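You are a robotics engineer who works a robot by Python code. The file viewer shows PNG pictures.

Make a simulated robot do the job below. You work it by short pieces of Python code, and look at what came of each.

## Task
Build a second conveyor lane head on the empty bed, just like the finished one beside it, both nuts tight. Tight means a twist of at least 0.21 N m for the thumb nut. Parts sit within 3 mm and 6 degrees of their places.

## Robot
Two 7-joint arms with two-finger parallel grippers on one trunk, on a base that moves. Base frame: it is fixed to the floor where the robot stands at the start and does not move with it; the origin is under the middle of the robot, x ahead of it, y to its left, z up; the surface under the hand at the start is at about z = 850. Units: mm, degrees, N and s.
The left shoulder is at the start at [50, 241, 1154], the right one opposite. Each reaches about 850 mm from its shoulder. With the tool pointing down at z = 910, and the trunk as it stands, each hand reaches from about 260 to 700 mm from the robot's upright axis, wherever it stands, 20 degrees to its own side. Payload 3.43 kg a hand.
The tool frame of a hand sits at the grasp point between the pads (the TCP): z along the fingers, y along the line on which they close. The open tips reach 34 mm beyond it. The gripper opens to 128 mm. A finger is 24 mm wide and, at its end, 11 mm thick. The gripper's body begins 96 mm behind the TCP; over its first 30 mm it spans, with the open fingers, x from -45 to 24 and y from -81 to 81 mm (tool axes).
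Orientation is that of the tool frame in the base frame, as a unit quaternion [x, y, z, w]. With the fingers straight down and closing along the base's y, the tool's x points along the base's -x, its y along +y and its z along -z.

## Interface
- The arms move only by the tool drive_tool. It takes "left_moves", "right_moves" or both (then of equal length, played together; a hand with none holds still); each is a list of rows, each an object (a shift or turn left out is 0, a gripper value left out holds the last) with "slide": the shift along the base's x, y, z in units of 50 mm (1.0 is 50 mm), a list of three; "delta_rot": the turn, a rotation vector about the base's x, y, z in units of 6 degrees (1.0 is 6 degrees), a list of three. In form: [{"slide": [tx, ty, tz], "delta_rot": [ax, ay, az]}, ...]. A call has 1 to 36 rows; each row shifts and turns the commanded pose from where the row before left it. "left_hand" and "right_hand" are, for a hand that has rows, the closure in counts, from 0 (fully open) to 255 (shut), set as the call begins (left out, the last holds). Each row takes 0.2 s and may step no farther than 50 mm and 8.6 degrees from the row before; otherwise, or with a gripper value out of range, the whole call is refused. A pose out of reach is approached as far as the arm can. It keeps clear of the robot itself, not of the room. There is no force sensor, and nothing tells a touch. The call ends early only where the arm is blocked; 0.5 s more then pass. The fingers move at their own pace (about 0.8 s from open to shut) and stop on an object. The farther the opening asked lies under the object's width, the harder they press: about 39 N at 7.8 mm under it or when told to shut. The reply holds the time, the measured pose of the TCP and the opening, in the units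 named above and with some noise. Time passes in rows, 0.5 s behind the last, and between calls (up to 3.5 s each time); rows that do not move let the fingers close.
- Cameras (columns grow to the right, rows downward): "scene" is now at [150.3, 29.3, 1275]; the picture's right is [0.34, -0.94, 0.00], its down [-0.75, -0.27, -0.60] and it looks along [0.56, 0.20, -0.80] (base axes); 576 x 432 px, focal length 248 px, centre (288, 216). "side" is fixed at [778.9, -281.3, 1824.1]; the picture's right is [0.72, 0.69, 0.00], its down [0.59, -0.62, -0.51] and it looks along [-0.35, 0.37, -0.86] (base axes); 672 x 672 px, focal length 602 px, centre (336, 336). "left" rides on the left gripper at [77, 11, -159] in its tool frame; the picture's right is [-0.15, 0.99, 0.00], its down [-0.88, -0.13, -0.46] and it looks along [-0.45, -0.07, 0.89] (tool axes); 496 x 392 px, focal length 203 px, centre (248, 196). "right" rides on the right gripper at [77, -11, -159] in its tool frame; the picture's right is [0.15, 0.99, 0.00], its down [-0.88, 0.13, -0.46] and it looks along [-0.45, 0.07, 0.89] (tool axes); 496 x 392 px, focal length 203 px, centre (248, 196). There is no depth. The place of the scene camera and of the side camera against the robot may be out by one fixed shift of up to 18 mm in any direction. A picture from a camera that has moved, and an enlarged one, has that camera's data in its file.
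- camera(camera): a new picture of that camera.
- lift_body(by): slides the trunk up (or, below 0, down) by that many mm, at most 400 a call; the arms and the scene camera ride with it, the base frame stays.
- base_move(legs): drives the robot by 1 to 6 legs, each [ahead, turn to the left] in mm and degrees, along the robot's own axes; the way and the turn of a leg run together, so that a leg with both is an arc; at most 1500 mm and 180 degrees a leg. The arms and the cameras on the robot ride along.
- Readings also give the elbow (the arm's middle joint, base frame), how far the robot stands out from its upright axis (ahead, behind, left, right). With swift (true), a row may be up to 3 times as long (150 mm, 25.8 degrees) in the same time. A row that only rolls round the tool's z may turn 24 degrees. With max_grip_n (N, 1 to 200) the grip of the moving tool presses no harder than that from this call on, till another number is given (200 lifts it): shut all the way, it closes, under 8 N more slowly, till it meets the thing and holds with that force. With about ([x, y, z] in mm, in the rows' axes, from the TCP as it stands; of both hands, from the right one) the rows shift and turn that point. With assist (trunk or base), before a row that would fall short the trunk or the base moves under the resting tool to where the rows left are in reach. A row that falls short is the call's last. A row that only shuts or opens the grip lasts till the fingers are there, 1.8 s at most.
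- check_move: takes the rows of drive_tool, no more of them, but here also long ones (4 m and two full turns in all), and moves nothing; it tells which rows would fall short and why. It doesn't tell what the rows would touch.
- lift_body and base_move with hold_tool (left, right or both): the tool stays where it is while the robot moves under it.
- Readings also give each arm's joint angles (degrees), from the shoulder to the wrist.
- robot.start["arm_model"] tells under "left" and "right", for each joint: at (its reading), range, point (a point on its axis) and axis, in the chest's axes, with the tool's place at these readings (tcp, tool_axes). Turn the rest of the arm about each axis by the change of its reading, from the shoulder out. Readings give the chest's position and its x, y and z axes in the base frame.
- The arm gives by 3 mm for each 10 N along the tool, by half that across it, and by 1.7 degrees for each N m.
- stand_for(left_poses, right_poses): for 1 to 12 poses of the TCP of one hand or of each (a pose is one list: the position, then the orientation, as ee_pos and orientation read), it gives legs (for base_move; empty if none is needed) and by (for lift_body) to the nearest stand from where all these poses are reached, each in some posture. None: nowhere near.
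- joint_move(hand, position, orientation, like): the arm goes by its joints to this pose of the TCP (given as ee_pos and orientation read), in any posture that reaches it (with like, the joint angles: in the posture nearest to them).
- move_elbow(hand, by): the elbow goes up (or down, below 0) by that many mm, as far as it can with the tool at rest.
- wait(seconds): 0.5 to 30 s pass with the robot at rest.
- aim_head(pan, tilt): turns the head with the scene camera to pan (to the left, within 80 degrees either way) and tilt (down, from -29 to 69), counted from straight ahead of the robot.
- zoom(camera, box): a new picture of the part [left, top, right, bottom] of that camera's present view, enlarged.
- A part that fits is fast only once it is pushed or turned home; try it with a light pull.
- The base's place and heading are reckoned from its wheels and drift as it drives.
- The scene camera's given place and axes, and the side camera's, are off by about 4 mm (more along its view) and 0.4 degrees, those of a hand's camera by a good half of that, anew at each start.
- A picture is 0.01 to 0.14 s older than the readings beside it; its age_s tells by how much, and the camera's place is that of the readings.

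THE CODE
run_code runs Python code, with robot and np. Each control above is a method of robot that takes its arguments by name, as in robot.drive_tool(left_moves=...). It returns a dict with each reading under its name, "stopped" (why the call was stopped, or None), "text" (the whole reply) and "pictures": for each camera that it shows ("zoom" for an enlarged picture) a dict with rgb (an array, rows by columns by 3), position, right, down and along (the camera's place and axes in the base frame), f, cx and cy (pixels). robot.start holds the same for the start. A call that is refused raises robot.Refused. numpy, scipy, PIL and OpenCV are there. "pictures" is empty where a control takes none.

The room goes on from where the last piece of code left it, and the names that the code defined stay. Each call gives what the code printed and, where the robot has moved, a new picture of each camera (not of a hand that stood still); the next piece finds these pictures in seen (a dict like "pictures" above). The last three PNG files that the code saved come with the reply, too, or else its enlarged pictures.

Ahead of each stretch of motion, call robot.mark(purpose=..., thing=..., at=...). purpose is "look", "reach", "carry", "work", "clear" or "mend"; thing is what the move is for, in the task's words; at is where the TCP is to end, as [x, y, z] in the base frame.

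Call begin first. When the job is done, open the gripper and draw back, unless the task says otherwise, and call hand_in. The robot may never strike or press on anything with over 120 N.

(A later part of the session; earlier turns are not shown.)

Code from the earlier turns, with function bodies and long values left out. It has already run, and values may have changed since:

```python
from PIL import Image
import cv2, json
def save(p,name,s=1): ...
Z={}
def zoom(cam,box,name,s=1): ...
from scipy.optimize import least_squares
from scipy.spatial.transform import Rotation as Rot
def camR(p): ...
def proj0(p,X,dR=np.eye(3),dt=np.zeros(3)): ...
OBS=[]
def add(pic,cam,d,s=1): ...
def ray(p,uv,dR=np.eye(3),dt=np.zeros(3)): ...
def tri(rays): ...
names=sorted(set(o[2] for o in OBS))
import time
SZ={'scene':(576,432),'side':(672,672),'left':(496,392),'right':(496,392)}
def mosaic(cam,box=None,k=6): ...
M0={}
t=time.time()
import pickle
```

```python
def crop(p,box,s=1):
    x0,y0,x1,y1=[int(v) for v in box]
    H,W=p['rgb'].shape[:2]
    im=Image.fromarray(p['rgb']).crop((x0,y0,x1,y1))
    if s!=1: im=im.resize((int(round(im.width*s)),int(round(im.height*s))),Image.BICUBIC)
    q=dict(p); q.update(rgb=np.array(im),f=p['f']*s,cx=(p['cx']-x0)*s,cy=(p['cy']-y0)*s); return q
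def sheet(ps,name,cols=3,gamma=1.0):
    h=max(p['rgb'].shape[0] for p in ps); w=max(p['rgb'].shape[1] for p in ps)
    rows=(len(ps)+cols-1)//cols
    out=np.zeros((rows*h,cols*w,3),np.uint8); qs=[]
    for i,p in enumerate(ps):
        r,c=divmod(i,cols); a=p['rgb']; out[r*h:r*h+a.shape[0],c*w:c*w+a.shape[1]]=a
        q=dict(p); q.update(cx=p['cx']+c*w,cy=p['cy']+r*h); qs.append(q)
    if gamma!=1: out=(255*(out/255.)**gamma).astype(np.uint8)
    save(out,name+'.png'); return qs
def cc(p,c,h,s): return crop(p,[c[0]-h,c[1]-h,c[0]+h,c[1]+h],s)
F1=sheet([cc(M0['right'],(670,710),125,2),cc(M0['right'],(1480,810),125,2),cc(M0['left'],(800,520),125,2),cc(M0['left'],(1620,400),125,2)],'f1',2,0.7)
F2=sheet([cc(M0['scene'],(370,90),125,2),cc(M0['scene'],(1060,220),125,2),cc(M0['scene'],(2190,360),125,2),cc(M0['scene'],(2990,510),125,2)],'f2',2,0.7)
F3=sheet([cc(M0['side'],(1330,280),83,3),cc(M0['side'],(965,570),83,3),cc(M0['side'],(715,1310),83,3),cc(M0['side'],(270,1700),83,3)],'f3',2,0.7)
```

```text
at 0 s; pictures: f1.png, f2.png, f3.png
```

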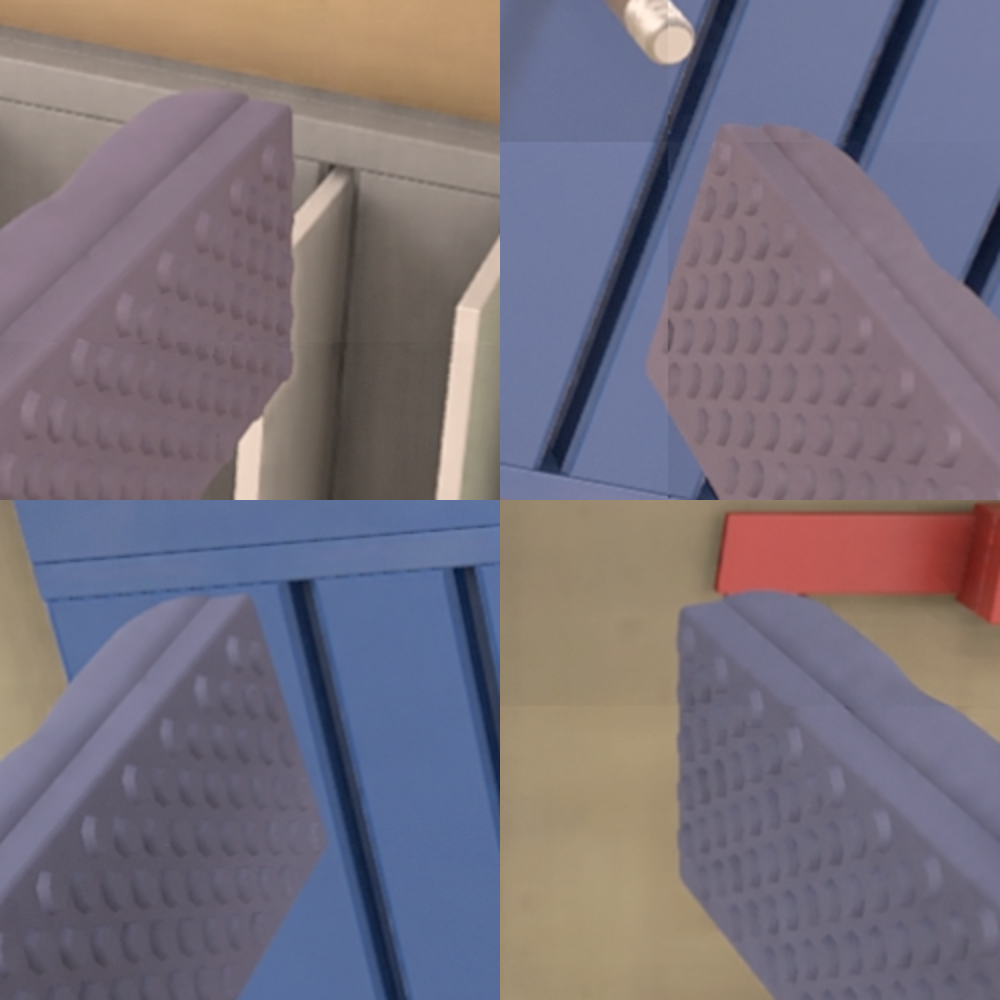

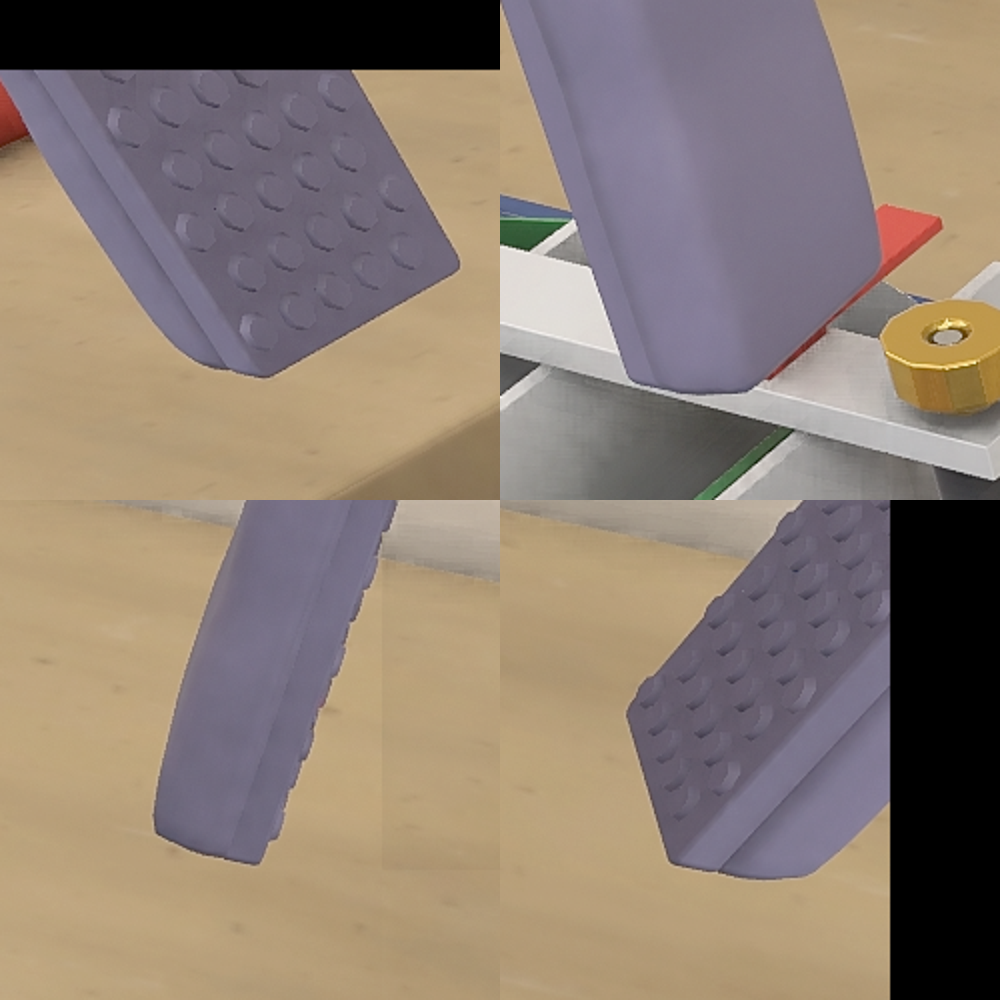

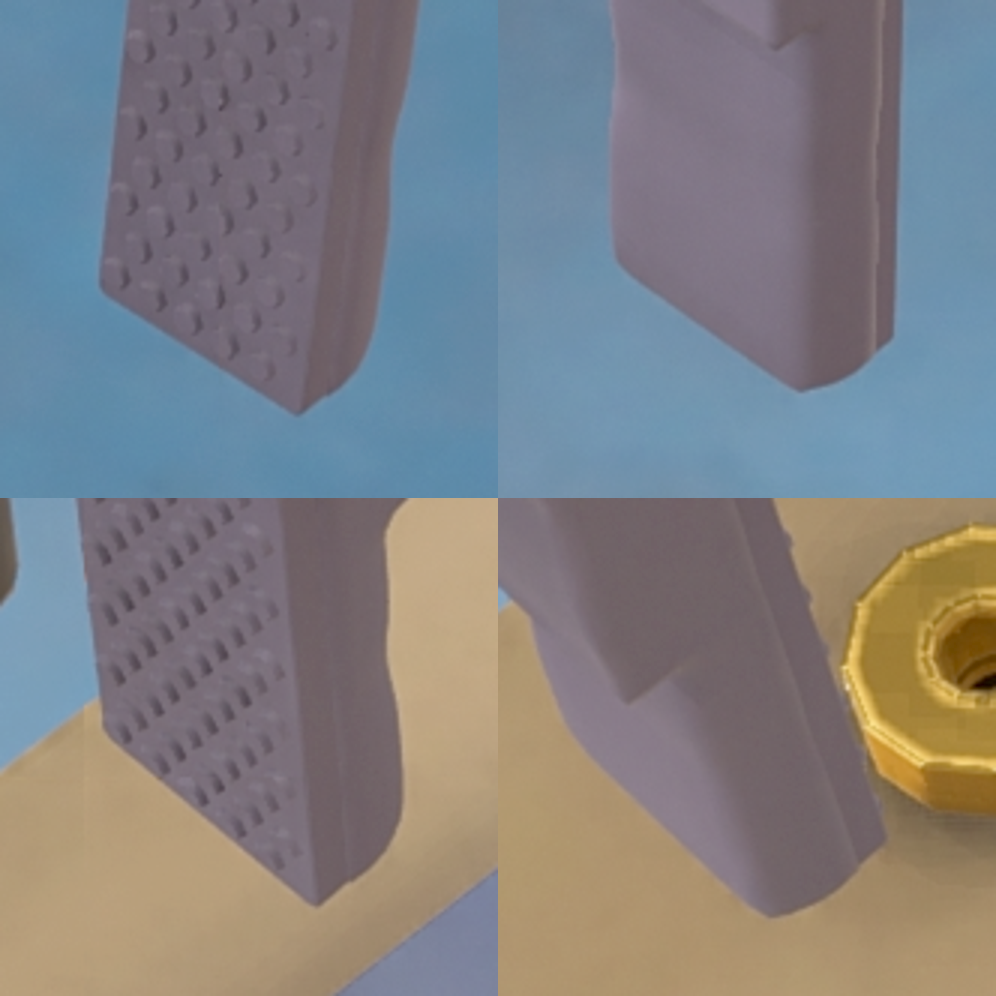

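```python
st=robot.start
def pose_of(r,h): return np.array(r[h+'_ee_pos'],float),Rot.from_quat(r[h+'_orientation']).as_matrix()
PO=[]  # (pic, cam, name, uv, sigma_px)
def addp(pic,cam,d,s=1,sig=1.0):
    for k,v in d.items(): PO.append((pic,cam,k,(np.array(v,float)+0.5)/s,sig/s))
for o in OBS: PO.append((Z[o[0]],o[1],o[2],o[3],0.7))
addp(M0['side'],'side',dict(n1=(139,667),n2=(74,781),slR=(188,831),slL=(887,200),hR=(584,877),hL=(835,633),qR=(638,823),qL=(764,701),mNR=(759,459),mNL=(965,278),mFR=(979,628),msR=(901,492),msL=(1107,299)),0.4)
addp(M0['scene'],'scene',dict(n1=(1042,711),n2=(1216,710),slR=(1208,522),slL=(174,227),hR=(986,284),hL=(694,207),qR=(928,260),qL=(780,221),mNR=(528,274),mNL=(277,199),mFR=(654,151),msR=(580,131),msL=(331,69)),0.5)
addp(M0['left'],'left',dict(n1=(226,154),n2=(120,225),slR=(186,373),slL=(1441,228),mNR=(964,370),mNL=(1361,340)),0.6)
addp(M0['right'],'right',dict(n1=(689,82),n2=(507,127),slR=(525,337),hR=(743,652),qR=(814,668),mNR=(1303,575),msR=(1290,769)),0.6)
FO=[] # pic, cam, hand, sx, sy, uv
for q,cam,h,sy,near,far in [(F1[0],'right','right',-1,(293,103),(291,378)),(F1[1],'right','right',1,(720,125),(646,372)),(F1[2],'left','left',-1,(250,594),(326,848)),(F1[3],'left','left',1,(679,609),(680,877)),
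   (F2[0],'scene','left',1,(263,380),(462,266)),(F2[1],'scene','left',-1,(628,383),None),(F2[2],'scene','right',1,(260,866),None),(F2[3],'scene','right',-1,(671,862),(626,713)),
   (F3[0],'side','left',1,(98,288),(298,417)),(F3[1],'side','left',-1,None,(893,339)),(F3[2],'side','right',1,(104,728),(317,908)),(F3[3],'side','right',-1,None,(887,839))]:
    if near: FO.append((q,cam,h,1,sy,np.array(near)+0.5))
    if far: FO.append((q,cam,h,-1,sy,np.array(far)+0.5))
SO=[('right',[(132,693),(390,721),(972,786),(1193,809)]),('left',[(161,629),(390,603),(995,535),(1265,505)])]
CAMS=['side','scene','left','right']
def projc(p,X,c):
    R0=camR(p); R=R0@Rot.from_rotvec(np.radians(c[3:])).as_matrix(); o=np.array(p['position'])+R0@c[:3]
    q=(np.atleast_2d(X)-o)@R
    return np.c_[p['cx']+p['f']*q[:,0]/q[:,2],p['cy']+p['f']*q[:,1]/q[:,2]]
names=sorted(set(o[2] for o in PO))
X0=np.array([tri([ray(o[0],o[3]) for o in PO if o[2]==n])[0] for n in names])
def unpack(v):
    C={c:v[6*i:6*i+6] for i,c in enumerate(CAMS)}
    return C,v[24:27],dict(left=v[27:33],right=v[33:39]),v[39:43],v[43:47],dict(zip(names,v[47:].reshape(-1,3)))
def res(v,show=False):
    C,sh,H,fg,sc,P=unpack(v); r=[]
    for p,cam,n,uv,sg in PO:
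        e=(projc(p,P[n],C[cam])[0]-uv)/sg; r+=list(e)
        if show and np.abs(e).max()>1.3: print(cam,n,e)
    HP={}
    for h in H:
        t,R=pose_of(st,h); HP[h]=(t+H[h][:3],Rot.from_rotvec(np.radians(H[h][3:])).as_matrix()@R)
        r+=list(H[h][:3]/0.4)+list(H[h][3:]/0.08)
    for p,cam,h,sx,sy,uv in FO:
        t,R=HP[h]; X=t+R@np.array([fg[3]+sx*fg[0],sy*fg[1],fg[2]])
        e=(projc(p,X,C[cam])[0]-uv)/3.; r+=list(e)
        if show: print('f',cam,h,sx,sy,e)
    for h,pts in SO:
        t,R=HP[h]
        for y,uv in zip([-sc[2],-sc[3],sc[3],sc[2]],pts):
            e=(projc(M0[h],t+R@np.array([sc[0],y,sc[1]]),C[h])[0]-(np.array(uv)+.5)/.6)/3; r+=list(e)
            if show: print('s',h,e)
    for c in ('side','scene'): r+=list((C[c][:3]-camR(M0[c]).T@sh)/np.array([3,3,5]))+list(C[c][3:]/0.3)
    for c in ('left','right'): r+=list(C[c][:3]/np.array([1.7,1.7,3]))+list(C[c][3:]/0.2)
    r+=list(sh/10)+[(fg[0]-12)/.5,(fg[1]-64.5)/1,(fg[2]-34)/.5,fg[3]/0.3,(sc[0]-24)/3]
    # level bed
    zb=np.array([P[n][2] for n in('bNR','bNL','bFR','bFL')]); r+=list((zb-zb.mean())/0.1)
    zb=np.array([P['p%d'%i][2] for i in range(1,7)]); r+=list((zb-zb.mean())/0.1)
    r+=[(P['sR'][2]-P['sL'][2])/.1,(P['slR'][2]-P['slL'][2])/.1,(P['hR'][2]-P['hL'][2])/.1,(P['n1'][2]-P['n2'][2])/.1]
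    return np.array(r)
v0=np.r_[np.zeros(39),12,64,34,0,24,-105,65,38,X0.ravel()]
t=time.time();s=least_squares(res,v0,loss='soft_l1');print(time.time()-t,s.cost,len(s.fun))
res(s.x,True)
C,sh,H,fg,sc,P=unpack(s.x)
print(C,sh,H,fg,sc,sep='\n')
cov=np.linalg.inv(s.jac.T@s.jac); sd=np.sqrt(np.diag(cov))[47:].reshape(-1,3)
for n,d in zip(names,sd): print(n,P[n],d)
```

```text
68.6941647529602 31.75698475913459 286
side sR [-1.31  0.39]
f right right 1 -1 [-0.44  1.28]
f right right -1 -1 [-0.22 -1.21]
f right right 1 1 [ 0.66 -0.25]
f right right -1 1 [-0.57 -0.54]
f left left 1 -1 [-0.52  0.51]
f left left -1 -1 [ 0.24 -0.92]
f left left 1 1 [-0.07  0.07]
f left left -1 1 [-0.13  1.49]
f scene left 1 1 [-0.81 -0.15]
f scene left -1 1 [0.1 0. ]
f scene left 1 -1 [ 0.55 -0.08]
f scene right 1 1 [-0.37  0.42]
f scene right 1 -1 [0.3  1.27]
f scene right -1 -1 [-0.11 -1.33]
f side left 1 1 [-0.47  0.16]
f side left -1 1 [0.45 0.09]
f side left -1 -1 [ 0.38 -0.21]
f side right 1 1 [-0.16  0.88]
f side right -1 1 [-0.1  -0.08]
f side right -1 -1 [ 0.54 -0.53]
s right [0.19 0.15]
s right [0.02 0.26]
s right [-0.11 -0.48]
s right [0.13 0.21]
s left [-0.03 -0.18]
s left [ 0.02 -0.01]
s left [0.2  0.06]
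s left [ 0.05 -0.08]
{'side': array([ 9.85, -0.51,  6.32,  0.09,  0.11,  0.01]), 'scene': array([-9.34, -2.16,  3.37,  0.22,  0.52,  0.31]), 'left': array([-0.17,  1.29,  2.55,  0.21, -0.1 , -0.01]), 'right': array([ 0.05,  1.18,  0.35, -0.08, -0.02,  0.18])}
[ 3.    9.63 -3.9 ]
{'left': array([-1.35, -0.04, -0.59,  0.  ,  0.02,  0.01]), 'right': array([ 0.35,  0.04,  0.55,  0.11, -0.02, -0.04])}
[11.79 64.85 34.01  0.07]
[  23.44 -104.26   53.95   29.63]
bFL [586.05 341.92 871.79] [1.05 0.84 1.12]
bFR [568.26  62.22 871.78] [0.94 0.53 1.12]
bNL [376.34 354.89 871.78] [0.98 0.79 1.12]
bNR [358.92  75.43 871.78] [0.86 0.46 1.12]
hL [684.7  332.56 872.68] [1.25 1.15 1.46]
hR [668.13  58.84 872.68] [1.15 0.72 1.46]
mFR [760.08 410.9  871.21] [1.38 1.46 1.84]
mNL [568.17 702.21 872.  ] [1.42 2.06 1.93]
mNR [551.28 424.03 871.95] [1.19 1.25 1.5 ]
msL [677.33 690.21 942.3 ] [1.45 2.09 1.72]
msR [660.7  418.93 942.04] [1.18 1.27 1.46]
n1 [327.21 -40.41 864.08] [0.89 0.59 1.25]
n2 [ 360.75 -131.47  864.07] [0.91 0.74 1.25]
p1 [386.4  128.46 876.74] [0.87 0.47 1.07]
p2 [388.54 162.64 876.74] [0.88 0.51 1.07]
p3 [390.52 196.74 876.74] [0.89 0.53 1.07]
p4 [392.81 230.54 876.73] [0.91 0.56 1.07]
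p5 [394.79 264.57 876.72] [0.93 0.63 1.07]
p6 [397.11 298.53 876.73] [0.94 0.67 1.07]
qL [680.06 246.14 880.9 ] [1.22 1.08 1.68]
qR [671.34 110.72 880.1 ] [1.21 0.8  1.63]
sL [486.09 345.26 939.34] [0.92 0.76 1.04]
sR [468.73  71.43 939.34] [0.85 0.52 1.04]
slL [476.77 705.66 900.36] [1.29 1.83 1.22]
slR [ 459.16 -109.28  900.36] [0.92 0.71 1.22]
at 0 s; pictures: none, as the robot has not moved
```

```python
CAL={k:v.copy() for k,v in C.items()}; P0={k:v.copy() for k,v in P.items()}
def camRo(p,cam=None):
    cam=cam or p['cam']; c=CAL[cam]; R0=p.get('R0')
    if R0 is None: R0=camR(p)
    return R0@Rot.from_rotvec(np.radians(c[3:])).as_matrix(), np.array(p['position'])+R0@c[:3]
for k,p in Z.items(): p['cam']={'s':'side','c':'scene','l':'left','r':'right'}[k[0]]
def rayc(p,uv,s=1):
    R,o=camRo(p); uv=(np.array(uv,float)+.5)/s
    d=R@np.array([(uv[0]-p['cx'])/p['f'],(uv[1]-p['cy'])/p['f'],1.]); return o,d/np.linalg.norm(d)
def T(*a):
    X,e=tri([rayc(*x) for x in a]); return np.r_[X,max(e)]
def onz(p,uv,z,s=1):
    o,d=rayc(p,uv,s); return o+d*(z-o[2])/d[2]
def pj(p,X):
    R,o=camRo(p); q=(np.atleast_2d(X)-o)@R
    return np.c_[p['cx']+p['f']*q[:,0]/q[:,2],p['cy']+p['f']*q[:,1]/q[:,2]]
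sr,cr=Z['s_right'],Z['c_right']
print('sensor')
for a,b in [((356,128),(112,273)),((397,98),(69,256)),((442,150),(90,203)),((400,177),(134,221))]: print(T((sr,a),(cr,b)))
print(onz(sr,(411,225),850),onz(cr,(96,315),850),onz(cr,(54,296),850))
print('flag')
for a,b in [((348,353),(256,228)),((400,327),(216,205)),((427,376),(241,162)),((374,402),(284,186)),((456,539),(311,119)),((497,517),(279,102))]: print(T((sr,a),(cr,b)))
print(onz(cr,(251,242),850),onz(cr,(207,217),850))
print('plates')
sk,ck=Z['s_rack'],Z['c_rack']
for a,b in [((40,315),(534,301)),((205,517),(515,140)),((215,163),(305,233)),((383,349),(313,89)),((276,131),(213,243)),((441,308),(231,97)),((503,394),(224,85)),((380,39),(85,202)),((606,289),(116,58)),((391,26),(33,231)),((641,282),(92,48)),((21,350),(502,368))]: print(T((sk,a),(ck,b)))
print('bed corners')
sb,cb=Z['s_bed'],Z['c_bed']
for a,b in [((18,291),(443,404)),((370,15),(15,241)),((656,245),(199,33)),((300,565),(552,134)),((166,317),(408,280)),((356,497),(483,122)),((398,128),(144,187)),((590,285),(250,54))]: print(T((sb,a),(cb,b)))
print('bar')
for a,b in [((30,578),(522,262)),((588,45),(44,135)),((646,93),(65,111)),((89,637),(535,233))]: print(T((Z['s_bar'],a),(Z['c_bar'],b)))
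```

```text
sensor
[338.05   3.68 887.97   0.5 ]
[339.51  20.8  888.03   0.  ]
[364.65  17.94 886.56   0.  ]
[362.28   0.54 887.64   0.18]
[361.84   1.46 850.  ] [337.02   3.13 850.  ] [339.16  20.82 850.  ]
flag
[388.07 -49.72 864.81   0.44]
[393.38 -32.03 864.81   0.47]
[414.56 -38.69 868.51   0.1 ]
[408.86 -57.07 868.85   0.1 ]
[457.53 -68.36 852.61   0.19]
[461.81 -53.78 852.65   0.19]
[389.72 -51.37 850.  ] [395.04 -32.28 850.  ]
plates
[ 511.58 -236.91  916.74    0.4 ]
[ 626.77 -244.09  917.03    0.63]
[ 518.32 -135.19  917.6     0.19]
[ 633.43 -141.89  916.73    0.51]
[ 520.67 -100.83  892.67    0.74]
[ 636.9  -106.69  896.1     0.31]
[ 680.16 -111.4   870.76    0.3 ]
[525.11 -33.28 894.68   0.74]
[683.34 -42.87 871.08   0.64]
[517.68 -15.24 868.53   1.72]
[693.   -27.69 867.4    0.32]
[ 504.63 -250.66  872.16    0.89]
bed corners
[344.57  61.88 867.03   0.47]
[362.59 370.54 867.14   0.43]
[606.3  356.11 866.91   0.69]
[585.32  46.24 869.01   0.2 ]
[421.98 109.36 866.97   0.85]
[581.26  99.14 868.14   0.21]
[434.96 312.56 867.36   0.41]
[594.33 302.97 868.51   0.23]
bar
[653.49  45.44 872.45   0.14]
[673.02 348.02 871.97   0.4 ]
[700.26 345.94 872.31   0.07]
[680.87  43.17 872.54   0.  ]
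at 0 s; pictures: none, as the robot has not moved
```

```python
lib=r'''
from scipy.ndimage import map_coordinates, gaussian_filter
def Rz(a):
    a=np.radians(a);c,s=np.cos(a),np.sin(a);return np.array([[c,-s,0],[s,c,0],[0,0,1.]])
def RV(v): return cv2.Rodrigues(np.radians(np.array(v,float)))[0]
_top={}
def topo(n):
    if n not in _top:
        E=[];A=[]
        for i in range(n):
            j=(i+1)%n
            E+=[(i,j),(n+i,n+j),(i,n+i)]; A+=[(n,i),(n+1,i),(i,(i-1)%n)]
        _top[n]=(np.array(E),np.array(A),np.tile([0,1,2],n))
    return _top[n]
class Part:
    # prism/frustum: V[:n] first cap, V[n:] second cap
    def __init__(s,V,smooth=False,use=(0,1,2),occ=True,hole=False,name=''):
        s.V=V;s.n=len(V)//2;s.smooth=smooth;s.use=use;s.occ=occ;s.hole=hole;s.name=name
    def tf(s,R,t):
        return Part(s.V@R.T+t,s.smooth,s.use,s.occ,s.hole,s.name)
    def planes(s):
        n=s.n;V=s.V;c=V.mean(0)
        a=V[:n];b=np.roll(a,-1,0);u=V[n:]
        N=np.cross(b-a,u-a); cap=np.cross(a-a.mean(0),b-a.mean(0)).sum(0)
        N=np.vstack([N,cap,cap]);Pt=np.vstack([a,a[0],u[0]])
        N=N/(np.linalg.norm(N,axis=1,keepdims=True)+1e-12)
        N*=np.sign(((Pt-c)*N).sum(1))[:,None]
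        return N,(N*Pt).sum(1)
def prism(poly,a,b,ax='z',**k):
    p=np.array(poly,float);n=len(p)
    def m(h):
        h=np.full(n,h)
        return np.c_[p[:,0],p[:,1],h] if ax=='z' else (np.c_[p[:,0],h,p[:,1]] if ax=='y' else np.c_[h,p[:,0],p[:,1]])
    return Part(np.vstack([m(a),m(b)]),**k)
def box(x0,x1,y0,y1,z0,z1,**k): return prism([(x0,y0),(x1,y0),(x1,y1),(x0,y1)],z0,z1,**k)
def cyl(c,r,a,b,ax='z',n=32,smooth=True,ph=0,**k):
    t=np.arange(n)*2*np.pi/n+np.radians(ph)
    return prism(np.c_[c[0]+r*np.cos(t),c[1]+r*np.sin(t)],a,b,ax,smooth=smooth,**k)
def place(parts,R,t): return [p.tf(R,np.array(t,float)) for p in parts]
def samples(view,parts,occl=(),step=7):
    R,o=camRo(view);H,W=view['rgb'].shape[:2]
    pl=[p.planes() for p in parts]; out=[]
    for k,p in enumerate(parts):
        if not p.use: continue
        E,A,K=topo(p.n);N,d=pl[k];fr=N@o-d>0
        f0,f1=fr[A[:,0]],fr[A[:,1]]
        ok=(f0|f1)&np.isin(K,p.use)
        if p.smooth: ok&=~((K==2)&f0&f1)
        q=(p.V-o)@R
        if q[:,2].min()<5: continue
        uv=np.c_[view['cx']+view['f']*q[:,0]/q[:,2],view['cy']+view['f']*q[:,1]/q[:,2]]
        for (i,j),kk in zip(E[ok],K[ok]):
            L=np.linalg.norm(uv[j]-uv[i])
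            if L<1e-3: continue
            m=int(min(60,max(1,L/step)))
            mg=0 if (p.smooth and kk<2) else min(0.3,4/L)
            tt=(uv[j]-uv[i])/L
            for t in mg+(1-2*mg)*(np.arange(m)+.5)/m: out.append((k,i,j,t,-tt[1],tt[0]))
    if not out: return np.zeros((0,6))
    S=np.array(out);X=spts(parts,S);uv=pj(view,X)
    vis=(uv[:,0]>3)&(uv[:,0]<W-3)&(uv[:,1]>3)&(uv[:,1]<H-3)
    S=S[vis];X=X[vis];vis=np.ones(len(S),bool)
    D=o-X;L=np.linalg.norm(D,axis=1);D/=L[:,None]
    allp=[(k,p,pl[k]) for k,p in enumerate(parts)]+[(-1,p,None) for p in occl]
    for k,p,Nd in allp:
        if not p.occ: continue
        N,d=Nd if Nd else p.planes()
        den=D@N.T;num=(d-0.05)-X@N.T
        with np.errstate(all='ignore'): t=num/den
        t0=np.where(den<0,t,-1e9).max(1);t1=np.where(den>0,t,1e9).min(1)
        vis&=~((t1>np.maximum(t0,0.2))&(t0<L)&(S[:,0]!=k))
    return S[vis]
def spts(parts,S):
    off=np.r_[0,np.cumsum([len(p.V) for p in parts])];V=np.vstack([p.V for p in parts])
    b=off[S[:,0].astype(int)];t=S[:,3:4]
    return V[b+S[:,1].astype(int)]*(1-t)+V[b+S[:,2].astype(int)]*t
def fimg(view):
    if '_f' not in view: view['_f']=cv2.GaussianBlur(np.sqrt(view['rgb'].astype(np.float32)/255),(0,0),0.7)
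    return view['_f']
def search(view,uv,n,r,thr=0.012):
    im=fimg(view);s=np.arange(-r-1,r+1.01,0.5);tt=np.c_[n[:,1],-n[:,0]]
    prof=0
    for a in (-2,-1,0,1,2):
        p=uv[:,None,:]+s[None,:,None]*n[:,None,:]+a*tt[:,None,:]-0.5
        prof=prof+cv2.remap(im,p[...,0].astype(np.float32),p[...,1].astype(np.float32),cv2.INTER_LINEAR,borderMode=cv2.BORDER_REPLICATE)/5
    g=np.linalg.norm(prof[:,2:]-prof[:,:-2],axis=2);ss=s[1:-1]
    pk=np.zeros_like(g,bool);pk[:,1:-1]=(g[:,1:-1]>=g[:,:-2])&(g[:,1:-1]>g[:,2:])
    sc=np.where(pk&(g>thr),np.sqrt(g)*np.exp(-0.5*(ss/(0.8*r))**2),0)
    i=sc.argmax(1).clip(1,len(ss)-2);a=np.arange(len(i));ok=sc[a,i]>0
    y0,y1,y2=g[a,i-1],g[a,i],g[a,i+1]
    off=ss[i]+0.5*np.clip(0.5*(y0-y2)/(y0-2*y1+y2-1e-9),-1,1)
    return off,ok,y1
def fit(model,par,free,views,radii=(10,6,4,2.5),occl=lambda v:(),prior=None,step=7,verbose=True,extra=None):
    # model(par,view)->parts ; free: names; names like 'cam:left:3' move CAL
    par=dict(par);prior=prior or {}
    def get(n):
        if n.startswith('cam:'): _,c,i=n.split(':');return CAL[c][int(i)]
        return par[n]
    def put(v):
        for n,x in zip(free,v):
            if n.startswith('cam:'): _,c,i=n.split(':');CAL[c][int(i)]=x
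            else: par[n]=x
    v=np.array([get(n) for n in free],float);vp=v.copy()
    sg=np.array([prior.get(n,10.) for n in free])
    for r in radii:
        D=[]
        for w in views:
            ps=model(par,w);S=samples(w,ps,occl(w),step)
            if len(S)==0: continue
            uv=pj(w,spts(ps,S));n=S[:,4:6];off,ok,g=search(w,uv,n,r)
            D.append((w,S[ok],(uv+off[:,None]*n)[ok],np.clip(g[ok]/0.05,0.3,1)**.5))
        def f(v):
            put(v)
            return np.concatenate([((pj(w,spts(model(par,w),S))-tg)*S[:,4:6]).sum(1) for w,S,tg,_ in D if len(S)])
        w0=np.concatenate([d[3] for d in D])
        e=f(v);J=np.array([(f(v+0.02*np.eye(len(v))[i])-e)/0.02 for i in range(len(v))]).T
        if extra:
            put(v);ee=extra(par);JE=[]
            for i in range(len(v)):
                put(v+0.02*np.eye(len(v))[i]);JE.append((extra(par)-ee)/0.02)
            JE=np.array(JE).T
        dv=np.zeros(len(v))
        for it in range(12):
            rr=e+J@dv;c=max(0.8,r*(0.8 if it<3 else 0.3));wt=w0**2/(1+(rr/c)**2)/4
            A=J.T@(J*wt[:,None])+np.diag(1/sg**2);b=J.T@(wt*e)+(v-vp)/sg**2
            if extra: A=A+JE.T@JE;b=b+JE.T@ee
            dv=-np.linalg.solve(A,b)
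        v=v+dv;put(v);rr=e+J@dv
    sd=np.sqrt(np.diag(np.linalg.inv(A)))
    if verbose:
        k=0;msg=[]
        for w,S,_,_ in D:
            msg.append('%s:%d/%.2f'%(w['cam'],len(S),np.median(np.abs(rr[k:k+len(S)])) if len(S) else 0));k+=len(S)
        print(' '.join('%s=%.2f(%.2f)'%(n,x,s) for n,x,s in zip(free,v,sd)),'|',' '.join(msg))
    return par
def overlay(view,parts,size=400,occl=(),margin=1.25,center=None,half=None,col=(0,255,255),draw=True,gamma=1.0):
    if center is None:
        uv=pj(view,np.vstack([p.V for p in parts if p.use]));c=(uv.min(0)+uv.max(0))/2;h=(uv.max(0)-uv.min(0)).max()/2*margin
    else:
        c=pj(view,center)[0];h=half*view['f']/np.linalg.norm(np.array(center)-camRo(view)[1])
    h=int(h)+1;c=c.astype(int)
    q=crop(view,[c[0]-h,c[1]-h,c[0]+h,c[1]+h],size/(2*h));q.pop('_f',None)
    if gamma!=1: q['rgb']=(255*(q['rgb']/255.)**gamma).astype(np.uint8)
    if draw and parts:
        S=samples(q,parts,occl,5)
        if len(S):
            im=q['rgb'].copy()
            for u in pj(q,spts(parts,S))-0.5: cv2.circle(im,(int(round(u[0]*16)),int(round(u[1]*16))),10,col,-1,cv2.LINE_AA,4)
            q['rgb']=im
    return q
def hand_parts(t,R,op,use=()):
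    ps=[]
    for s in (-1,1):
        y0=op/2+0.7
        ps.append(prism([(s*y0,34),(s*(y0+11.5),34),(s*(y0+19),-25),(s*(y0+22),-96),(s*y0,-96)],-12.5,12.5,'x',use=use))
    ps.append(box(-24,24.5,-81,81,-160,-95,use=()))
    return place(ps,R,t)
'''
open('lib.py','w').write(lib); exec(lib)
HP0={}
for h in ('left','right'):
    t,R=pose_of(st,h); HP0[h]=(t+H[h][:3],RV(H[h][3:])@R)
OCC0=hand_parts(*HP0['left'],128)+hand_parts(*HP0['right'],128)
for p in M0.values(): p['R0']=camR(p)
def bed_local(q):
    ps=[box(q['bx0'],q['bx1'],-q['bw'],q['bw'],-q['bh'],0,use=(1,2))]
    for i in range(6): ps.append(cyl((q['px'],(i-2.5)*q['pitch']),q['pr'],0,q['ph'],use=(2,)))
    for i in range(7): ps.append(box(q['sx0'],q['sx1'],(i-3)*q['pitch']-q['sw'],(i-3)*q['pitch']+q['sw'],-0.01,0.02,use=(1,),occ=False))
    for s_ in (-1,1):
        ps.append(cyl((0,s_*q['sy']),q['sr'],0,q['sh'],use=(2,)))
        for x in (q['kx0'],q['kx1']): ps.append(cyl((x,s_*q['ky']),q['kr'],0,q['kh'],use=(1,2)))
    return ps
def bed_model(q,w=None): return place(bed_local(q),Rz(q['a']),[q['x'],q['y'],q['z']])
BED=dict(x=477.4,y=208.3,z=868,a=-3.58,bx0=-124,bx1=119,bw=155,bh=18,px=-85.8,pitch=34.04,pr=4,ph=9,sx0=-49,sx1=111,sw=3,sy=137,sr=4,sh=71.5,kx0=-110,kx1=100,ky=140,kr=5,kh=4)
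V0=list(M0.values())
for w in ('side','scene','left'):
    save(overlay(M0[w],bed_model(BED),1200,OCC0,1.02),'o_%s.png'%w)
```

```text
at 0 s; pictures: o_side.png, o_scene.png, o_left.png
```

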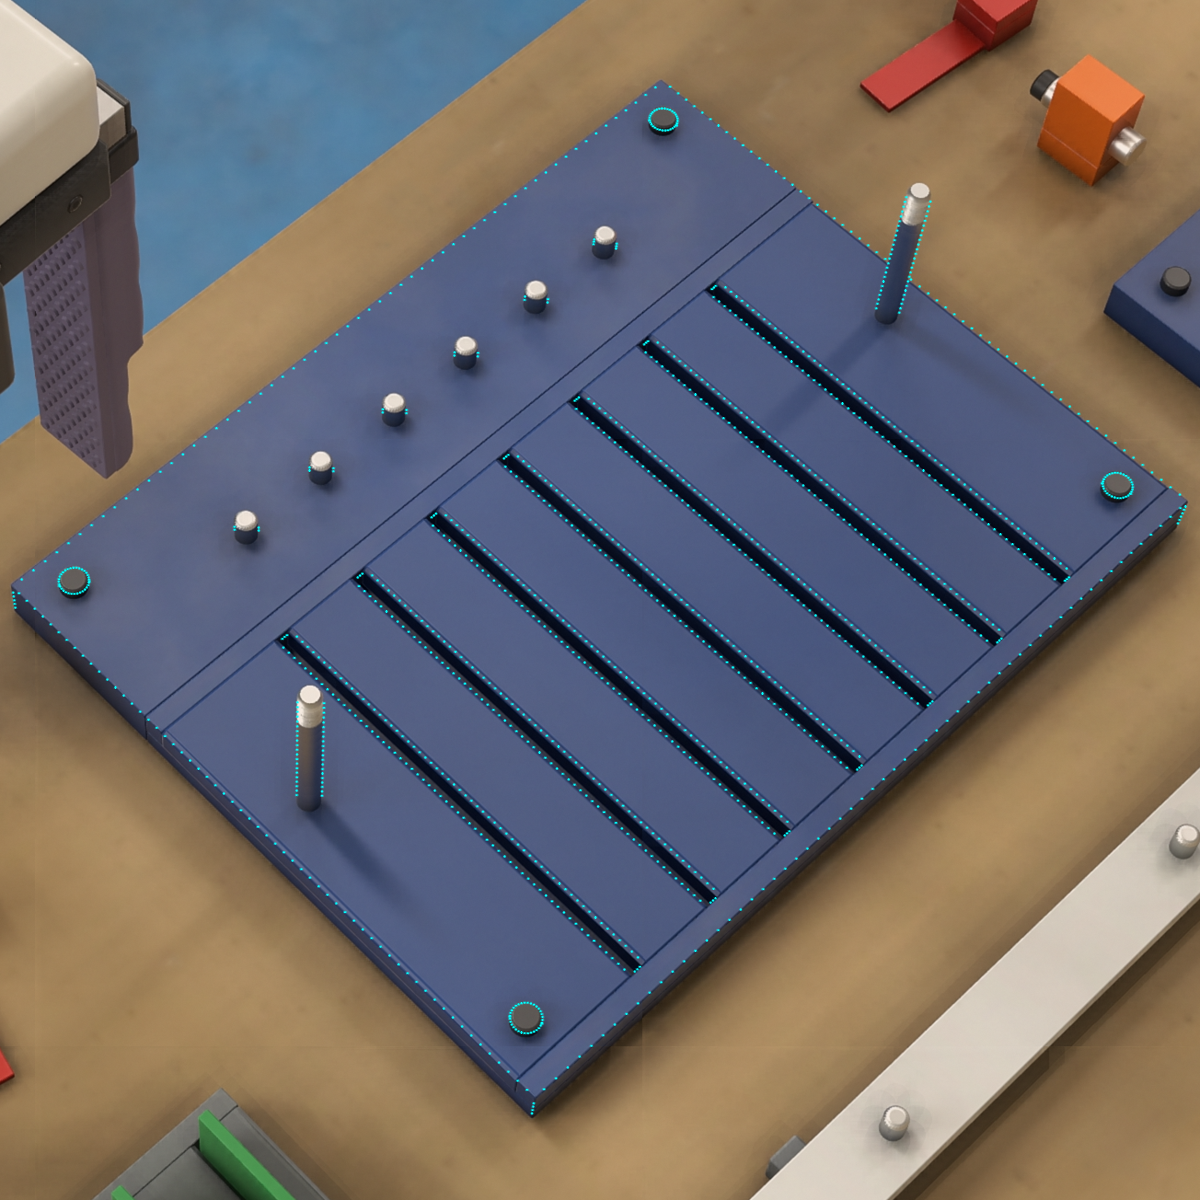

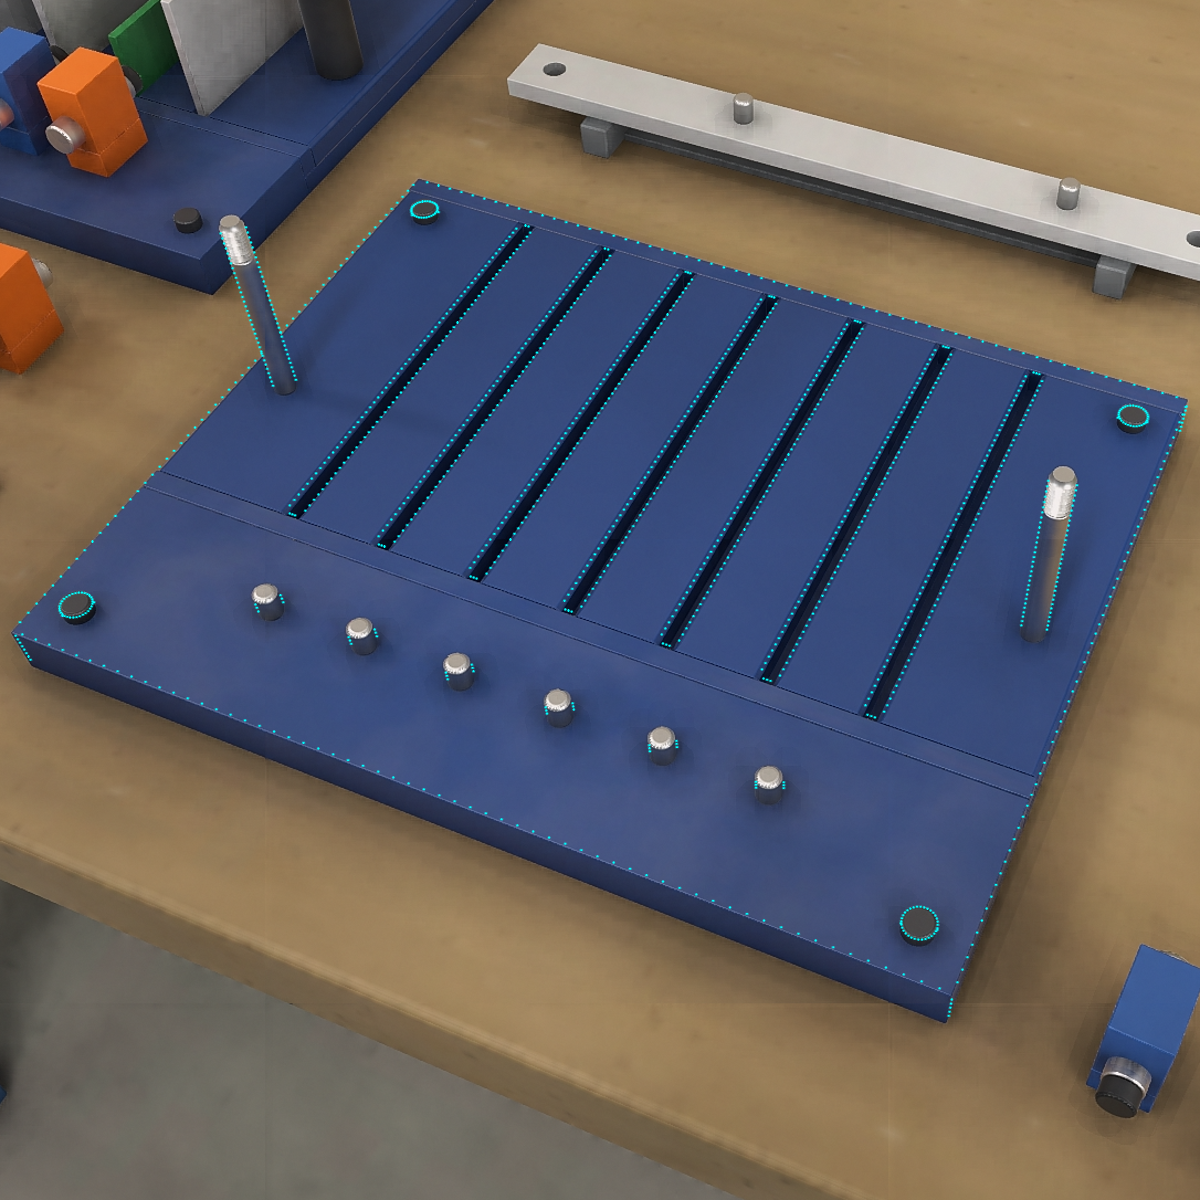

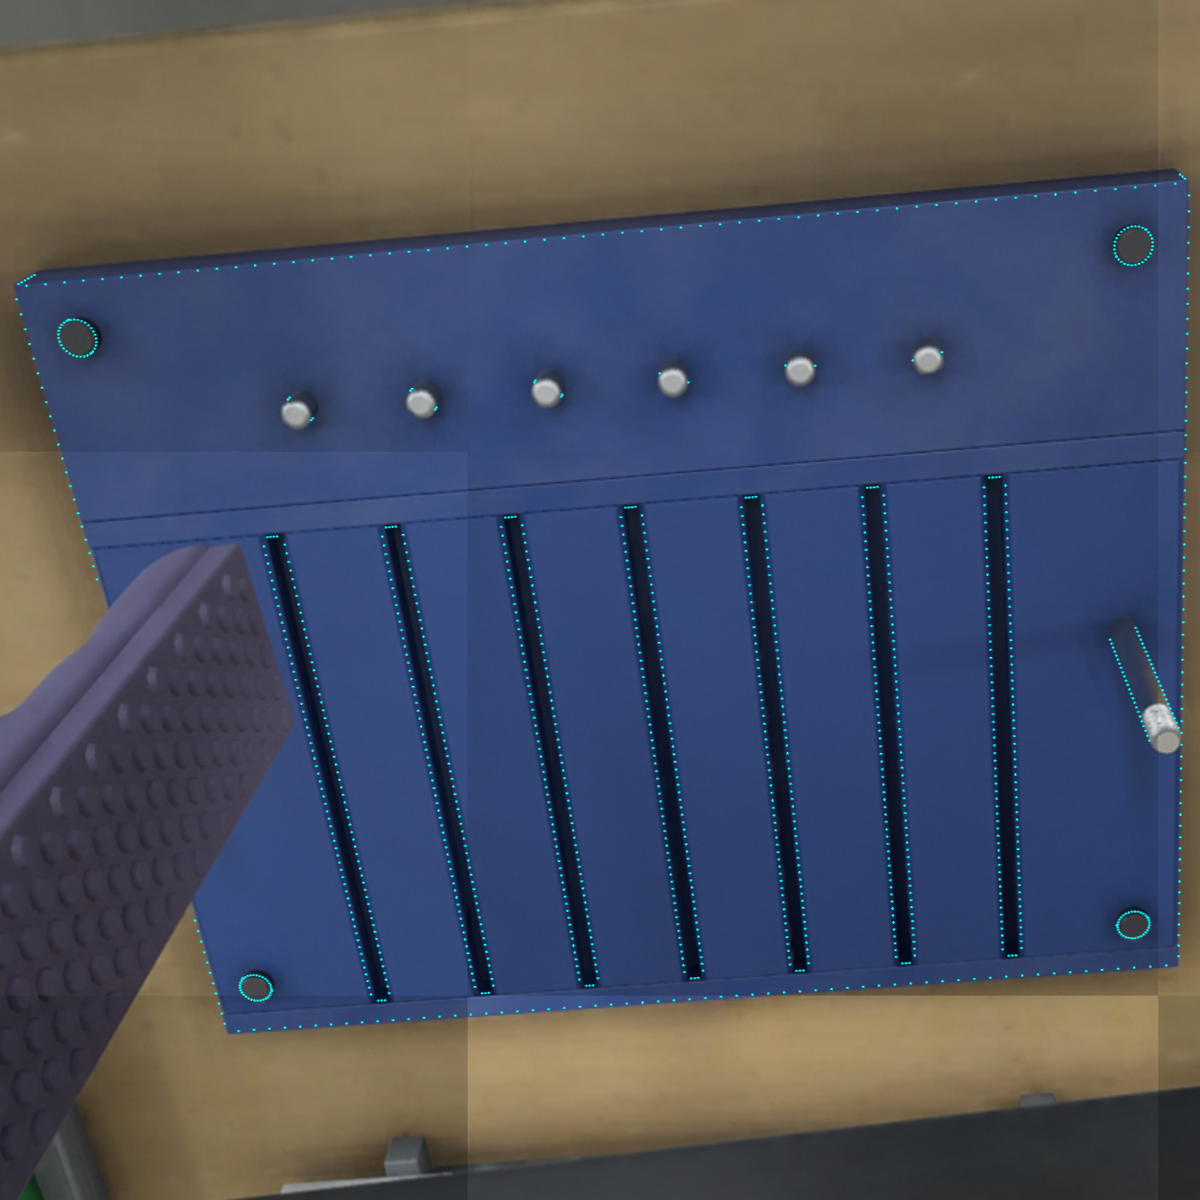

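```python
t=time.time()
oc0=lambda w:OCC0
BED['z']=867.2;BED['kh']=4.5;BED['bh']=17;BED['sw']=2.5
BED=fit(bed_model,BED,['x','y','z','a','bx0','bx1','bw','px','pitch','pr','sx0','sx1','sw','sy','sr','kx0','kx1','ky','kr','kh'],V0,radii=(6,4,3),occl=oc0,step=14)
print(time.time()-t)
def sens_local(q):
    L,W,Hh=q['L']/2,q['W']/2,q['H']
    return [box(-L,L,-W,W,0,Hh),cyl((0,q['bz']),q['br'],-L-q['b0'],-L,'x',use=(0,2)),cyl((0,q['bz']),q['br'],L,L+q['b1'],'x',use=(2,)),cyl((0,q['bz']),q['br2'],L+q['b1'],L+q['b2'],'x',use=(1,2))]
SD=dict(L=26,W=18,H=38,bz=22,br=6,b0=8,b1=5,b2=11,br2=5.5,z=850)
# yaw = direction of the black lens
sl=Z['s_left'];cl=Z['c_left']
init={'B1':None}
tops={'O1':((204,457),(508,174)),'O2':((90,286),(315,276)),'O3':((570,160),(175,70)),'B2':((329,226),(243,163)),'B3':((380,74),(57,168))}
blk={'O1':((168,459),(495,215)),'O2':((60,326),(359,307)),'O3':((525,159),(162,106)),'B3':((333,86),(55,210))}
SEN={'B1':dict(x=351,y=10.7,a=173.5)}
for k,(a,b) in tops.items():
    X=T((sl,a),(cl,b)); 
    if k in blk: Y=T((sl,blk[k][0]),(cl,blk[k][1]));d=Y-X
    else: Y=T((sl,(296,257)),(cl,(269,196)));d=X-Y
    SEN[k]=dict(x=X[0],y=X[1],a=np.degrees(np.arctan2(d[1],d[0])));print(k,X,Y,SEN[k])
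def sens_model(q,w=None): return place(sens_local(q),Rz(q['a']),[q['x'],q['y'],q['z']])
sheet([overlay(M0[c],sens_model({**SD,**SEN[k]}),250,OCC0) for c in ('side','scene','left') for k in SEN],'o1',6)
```

```text
x=477.38(0.10) y=208.30(0.03) z=867.13(0.06) a=-3.59(0.01) bx0=-124.63(0.11) bx1=120.45(0.15) bw=154.81(0.05) px=-85.87(0.20) pitch=34.00(0.01) pr=3.63(0.13) sx0=-49.62(0.20) sx1=112.54(0.29) sw=2.22(0.02) sy=137.02(0.10) sr=3.92(0.07) kx0=-110.10(0.13) kx1=100.22(0.14) ky=140.01(0.06) kr=4.82(0.04) kh=5.60(0.10) | scene:734/0.17 side:915/0.34 left:661/0.27 right:705/0.40
1.980828046798706
O1 [485.36 457.27 892.52   0.53] [465.87 461.38 871.87   0.59] {'x': np.float64(485.3560687718561), 'y': np.float64(457.26821708569713), 'a': np.float64(168.07336364136978)}
O2 [373.32 512.28 887.98   0.31] [372.04 492.39 870.37   1.14] {'x': np.float64(373.31595020288825), 'y': np.float64(512.2764300806757), 'a': np.float64(-93.6645329087861)}
O3 [505.59 762.61 887.04   0.28] [482.44 764.01 871.23   0.12] {'x': np.float64(505.59100620625304), 'y': np.float64(762.6074510199105), 'a': np.float64(176.5414822779381)}
B2 [439.34 632.17 888.27   0.01] [432.78 619.13 869.45   0.45] {'x': np.float64(439.3400847822919), 'y': np.float64(632.1658141692791), 'a': np.float64(63.264876742479196)}
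B3 [394.67 744.86 888.     0.94] [373.53 737.9  871.19   0.34] {'x': np.float64(394.67272891475915), 'y': np.float64(744.8622008477008), 'a': np.float64(-161.7730648706822)}
at 0 s; pictures: o1.png
```

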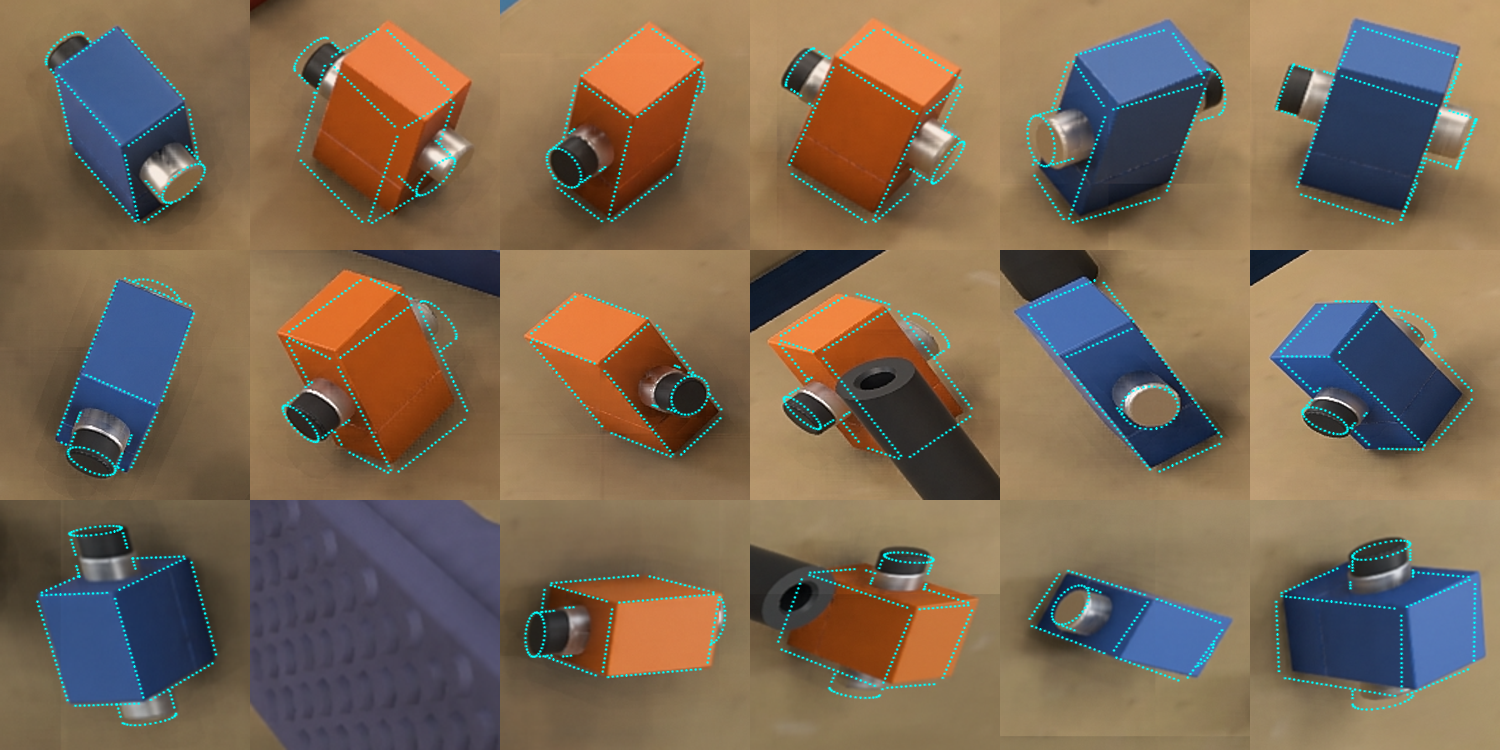

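```python
SEN['O1']['a']=178;SEN['O3']['a']=182;SEN['B3']['a']=-155
slL=place([cyl((0,0),9,0,50)],np.eye(3),[476.8,705.7,850])
oc1=lambda w:OCC0+slL
for it in range(2):
  for k in SEN:
    q=fit(sens_model,{**SD,**SEN[k]},['x','y','a','z'],V0,radii=(14,10,7,5,3) if it==0 else (5,3,2.5),occl=oc1,step=5,prior={'z':2},verbose=it==1)
    SEN[k]={n:q[n] for n in 'xyaz'}
  def allsens(q,w=None): return sum([sens_model({**q,**{n:q[k+n] for n in 'xyaz'}}) for k in SEN],[])
  q=fit(allsens,{**SD,**{k+n:SEN[k][n] for k in SEN for n in 'xyaz'}},['L','W','H','bz','br','b0','b1','b2','br2']+[k+n for k in SEN for n in 'xyaz'],V0,radii=(6,4,3),occl=oc1,step=5,verbose=it==1)
  SD={n:q[n] for n in SD}; SEN={k:{n:q[k+n] for n in 'xyaz'} for k in SEN}
sheet([overlay(M0[c],sens_model({**SD,**SEN[k]}),250,OCC0+slL) for c in ('side','scene','left') for k in SEN],'o1',6)
```

```text
x=350.58(0.05) y=10.76(0.04) a=172.94(0.18) z=850.27(0.11) | scene:135/0.45 side:162/0.42 left:154/0.30 right:145/0.51
x=487.03(0.06) y=461.46(0.12) a=177.38(0.30) z=850.79(0.13) | scene:148/0.25 side:169/0.42 right:176/0.80
x=373.11(0.05) y=513.16(0.10) a=-93.25(0.23) z=851.09(0.13) | scene:153/0.31 side:147/0.45 left:146/0.39
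x=503.82(0.06) y=763.99(0.15) a=180.14(0.38) z=851.20(0.13) | scene:132/0.21 side:166/0.60 left:158/0.52
x=439.16(0.06) y=634.29(0.13) a=69.18(0.25) z=851.20(0.13) | scene:142/0.25 side:156/0.42 left:144/0.62
x=393.08(0.05) y=746.40(0.14) a=-157.30(0.28) z=851.14(0.12) | scene:161/0.26 side:165/0.50 left:178/0.41
L=25.57(0.06) W=17.71(0.06) H=37.43(0.10) bz=19.67(0.10) br=5.99(0.05) b0=7.68(0.08) b1=5.00(10.00) b2=10.92(0.07) br2=5.32(0.05) B1x=350.58(0.05) B1y=10.76(0.04) B1a=172.93(0.18) B1z=850.27(0.13) O1x=487.04(0.06) O1y=461.46(0.12) O1a=177.31(0.30) O1z=850.78(0.15) O2x=373.11(0.05) O2y=513.17(0.11) O2a=-93.24(0.24) O2z=851.08(0.15) O3x=503.82(0.06) O3y=763.98(0.15) O3a=180.07(0.37) O3z=851.20(0.15) B2x=439.16(0.06) B2y=634.28(0.13) B2a=69.19(0.25) B2z=851.19(0.15) B3x=393.08(0.05) B3y=746.39(0.14) B3a=-157.36(0.28) B3z=851.15(0.14) | scene:870/0.29 side:966/0.48 left:779/0.44 right:328/0.69
at 0 s; pictures: o1.png
```

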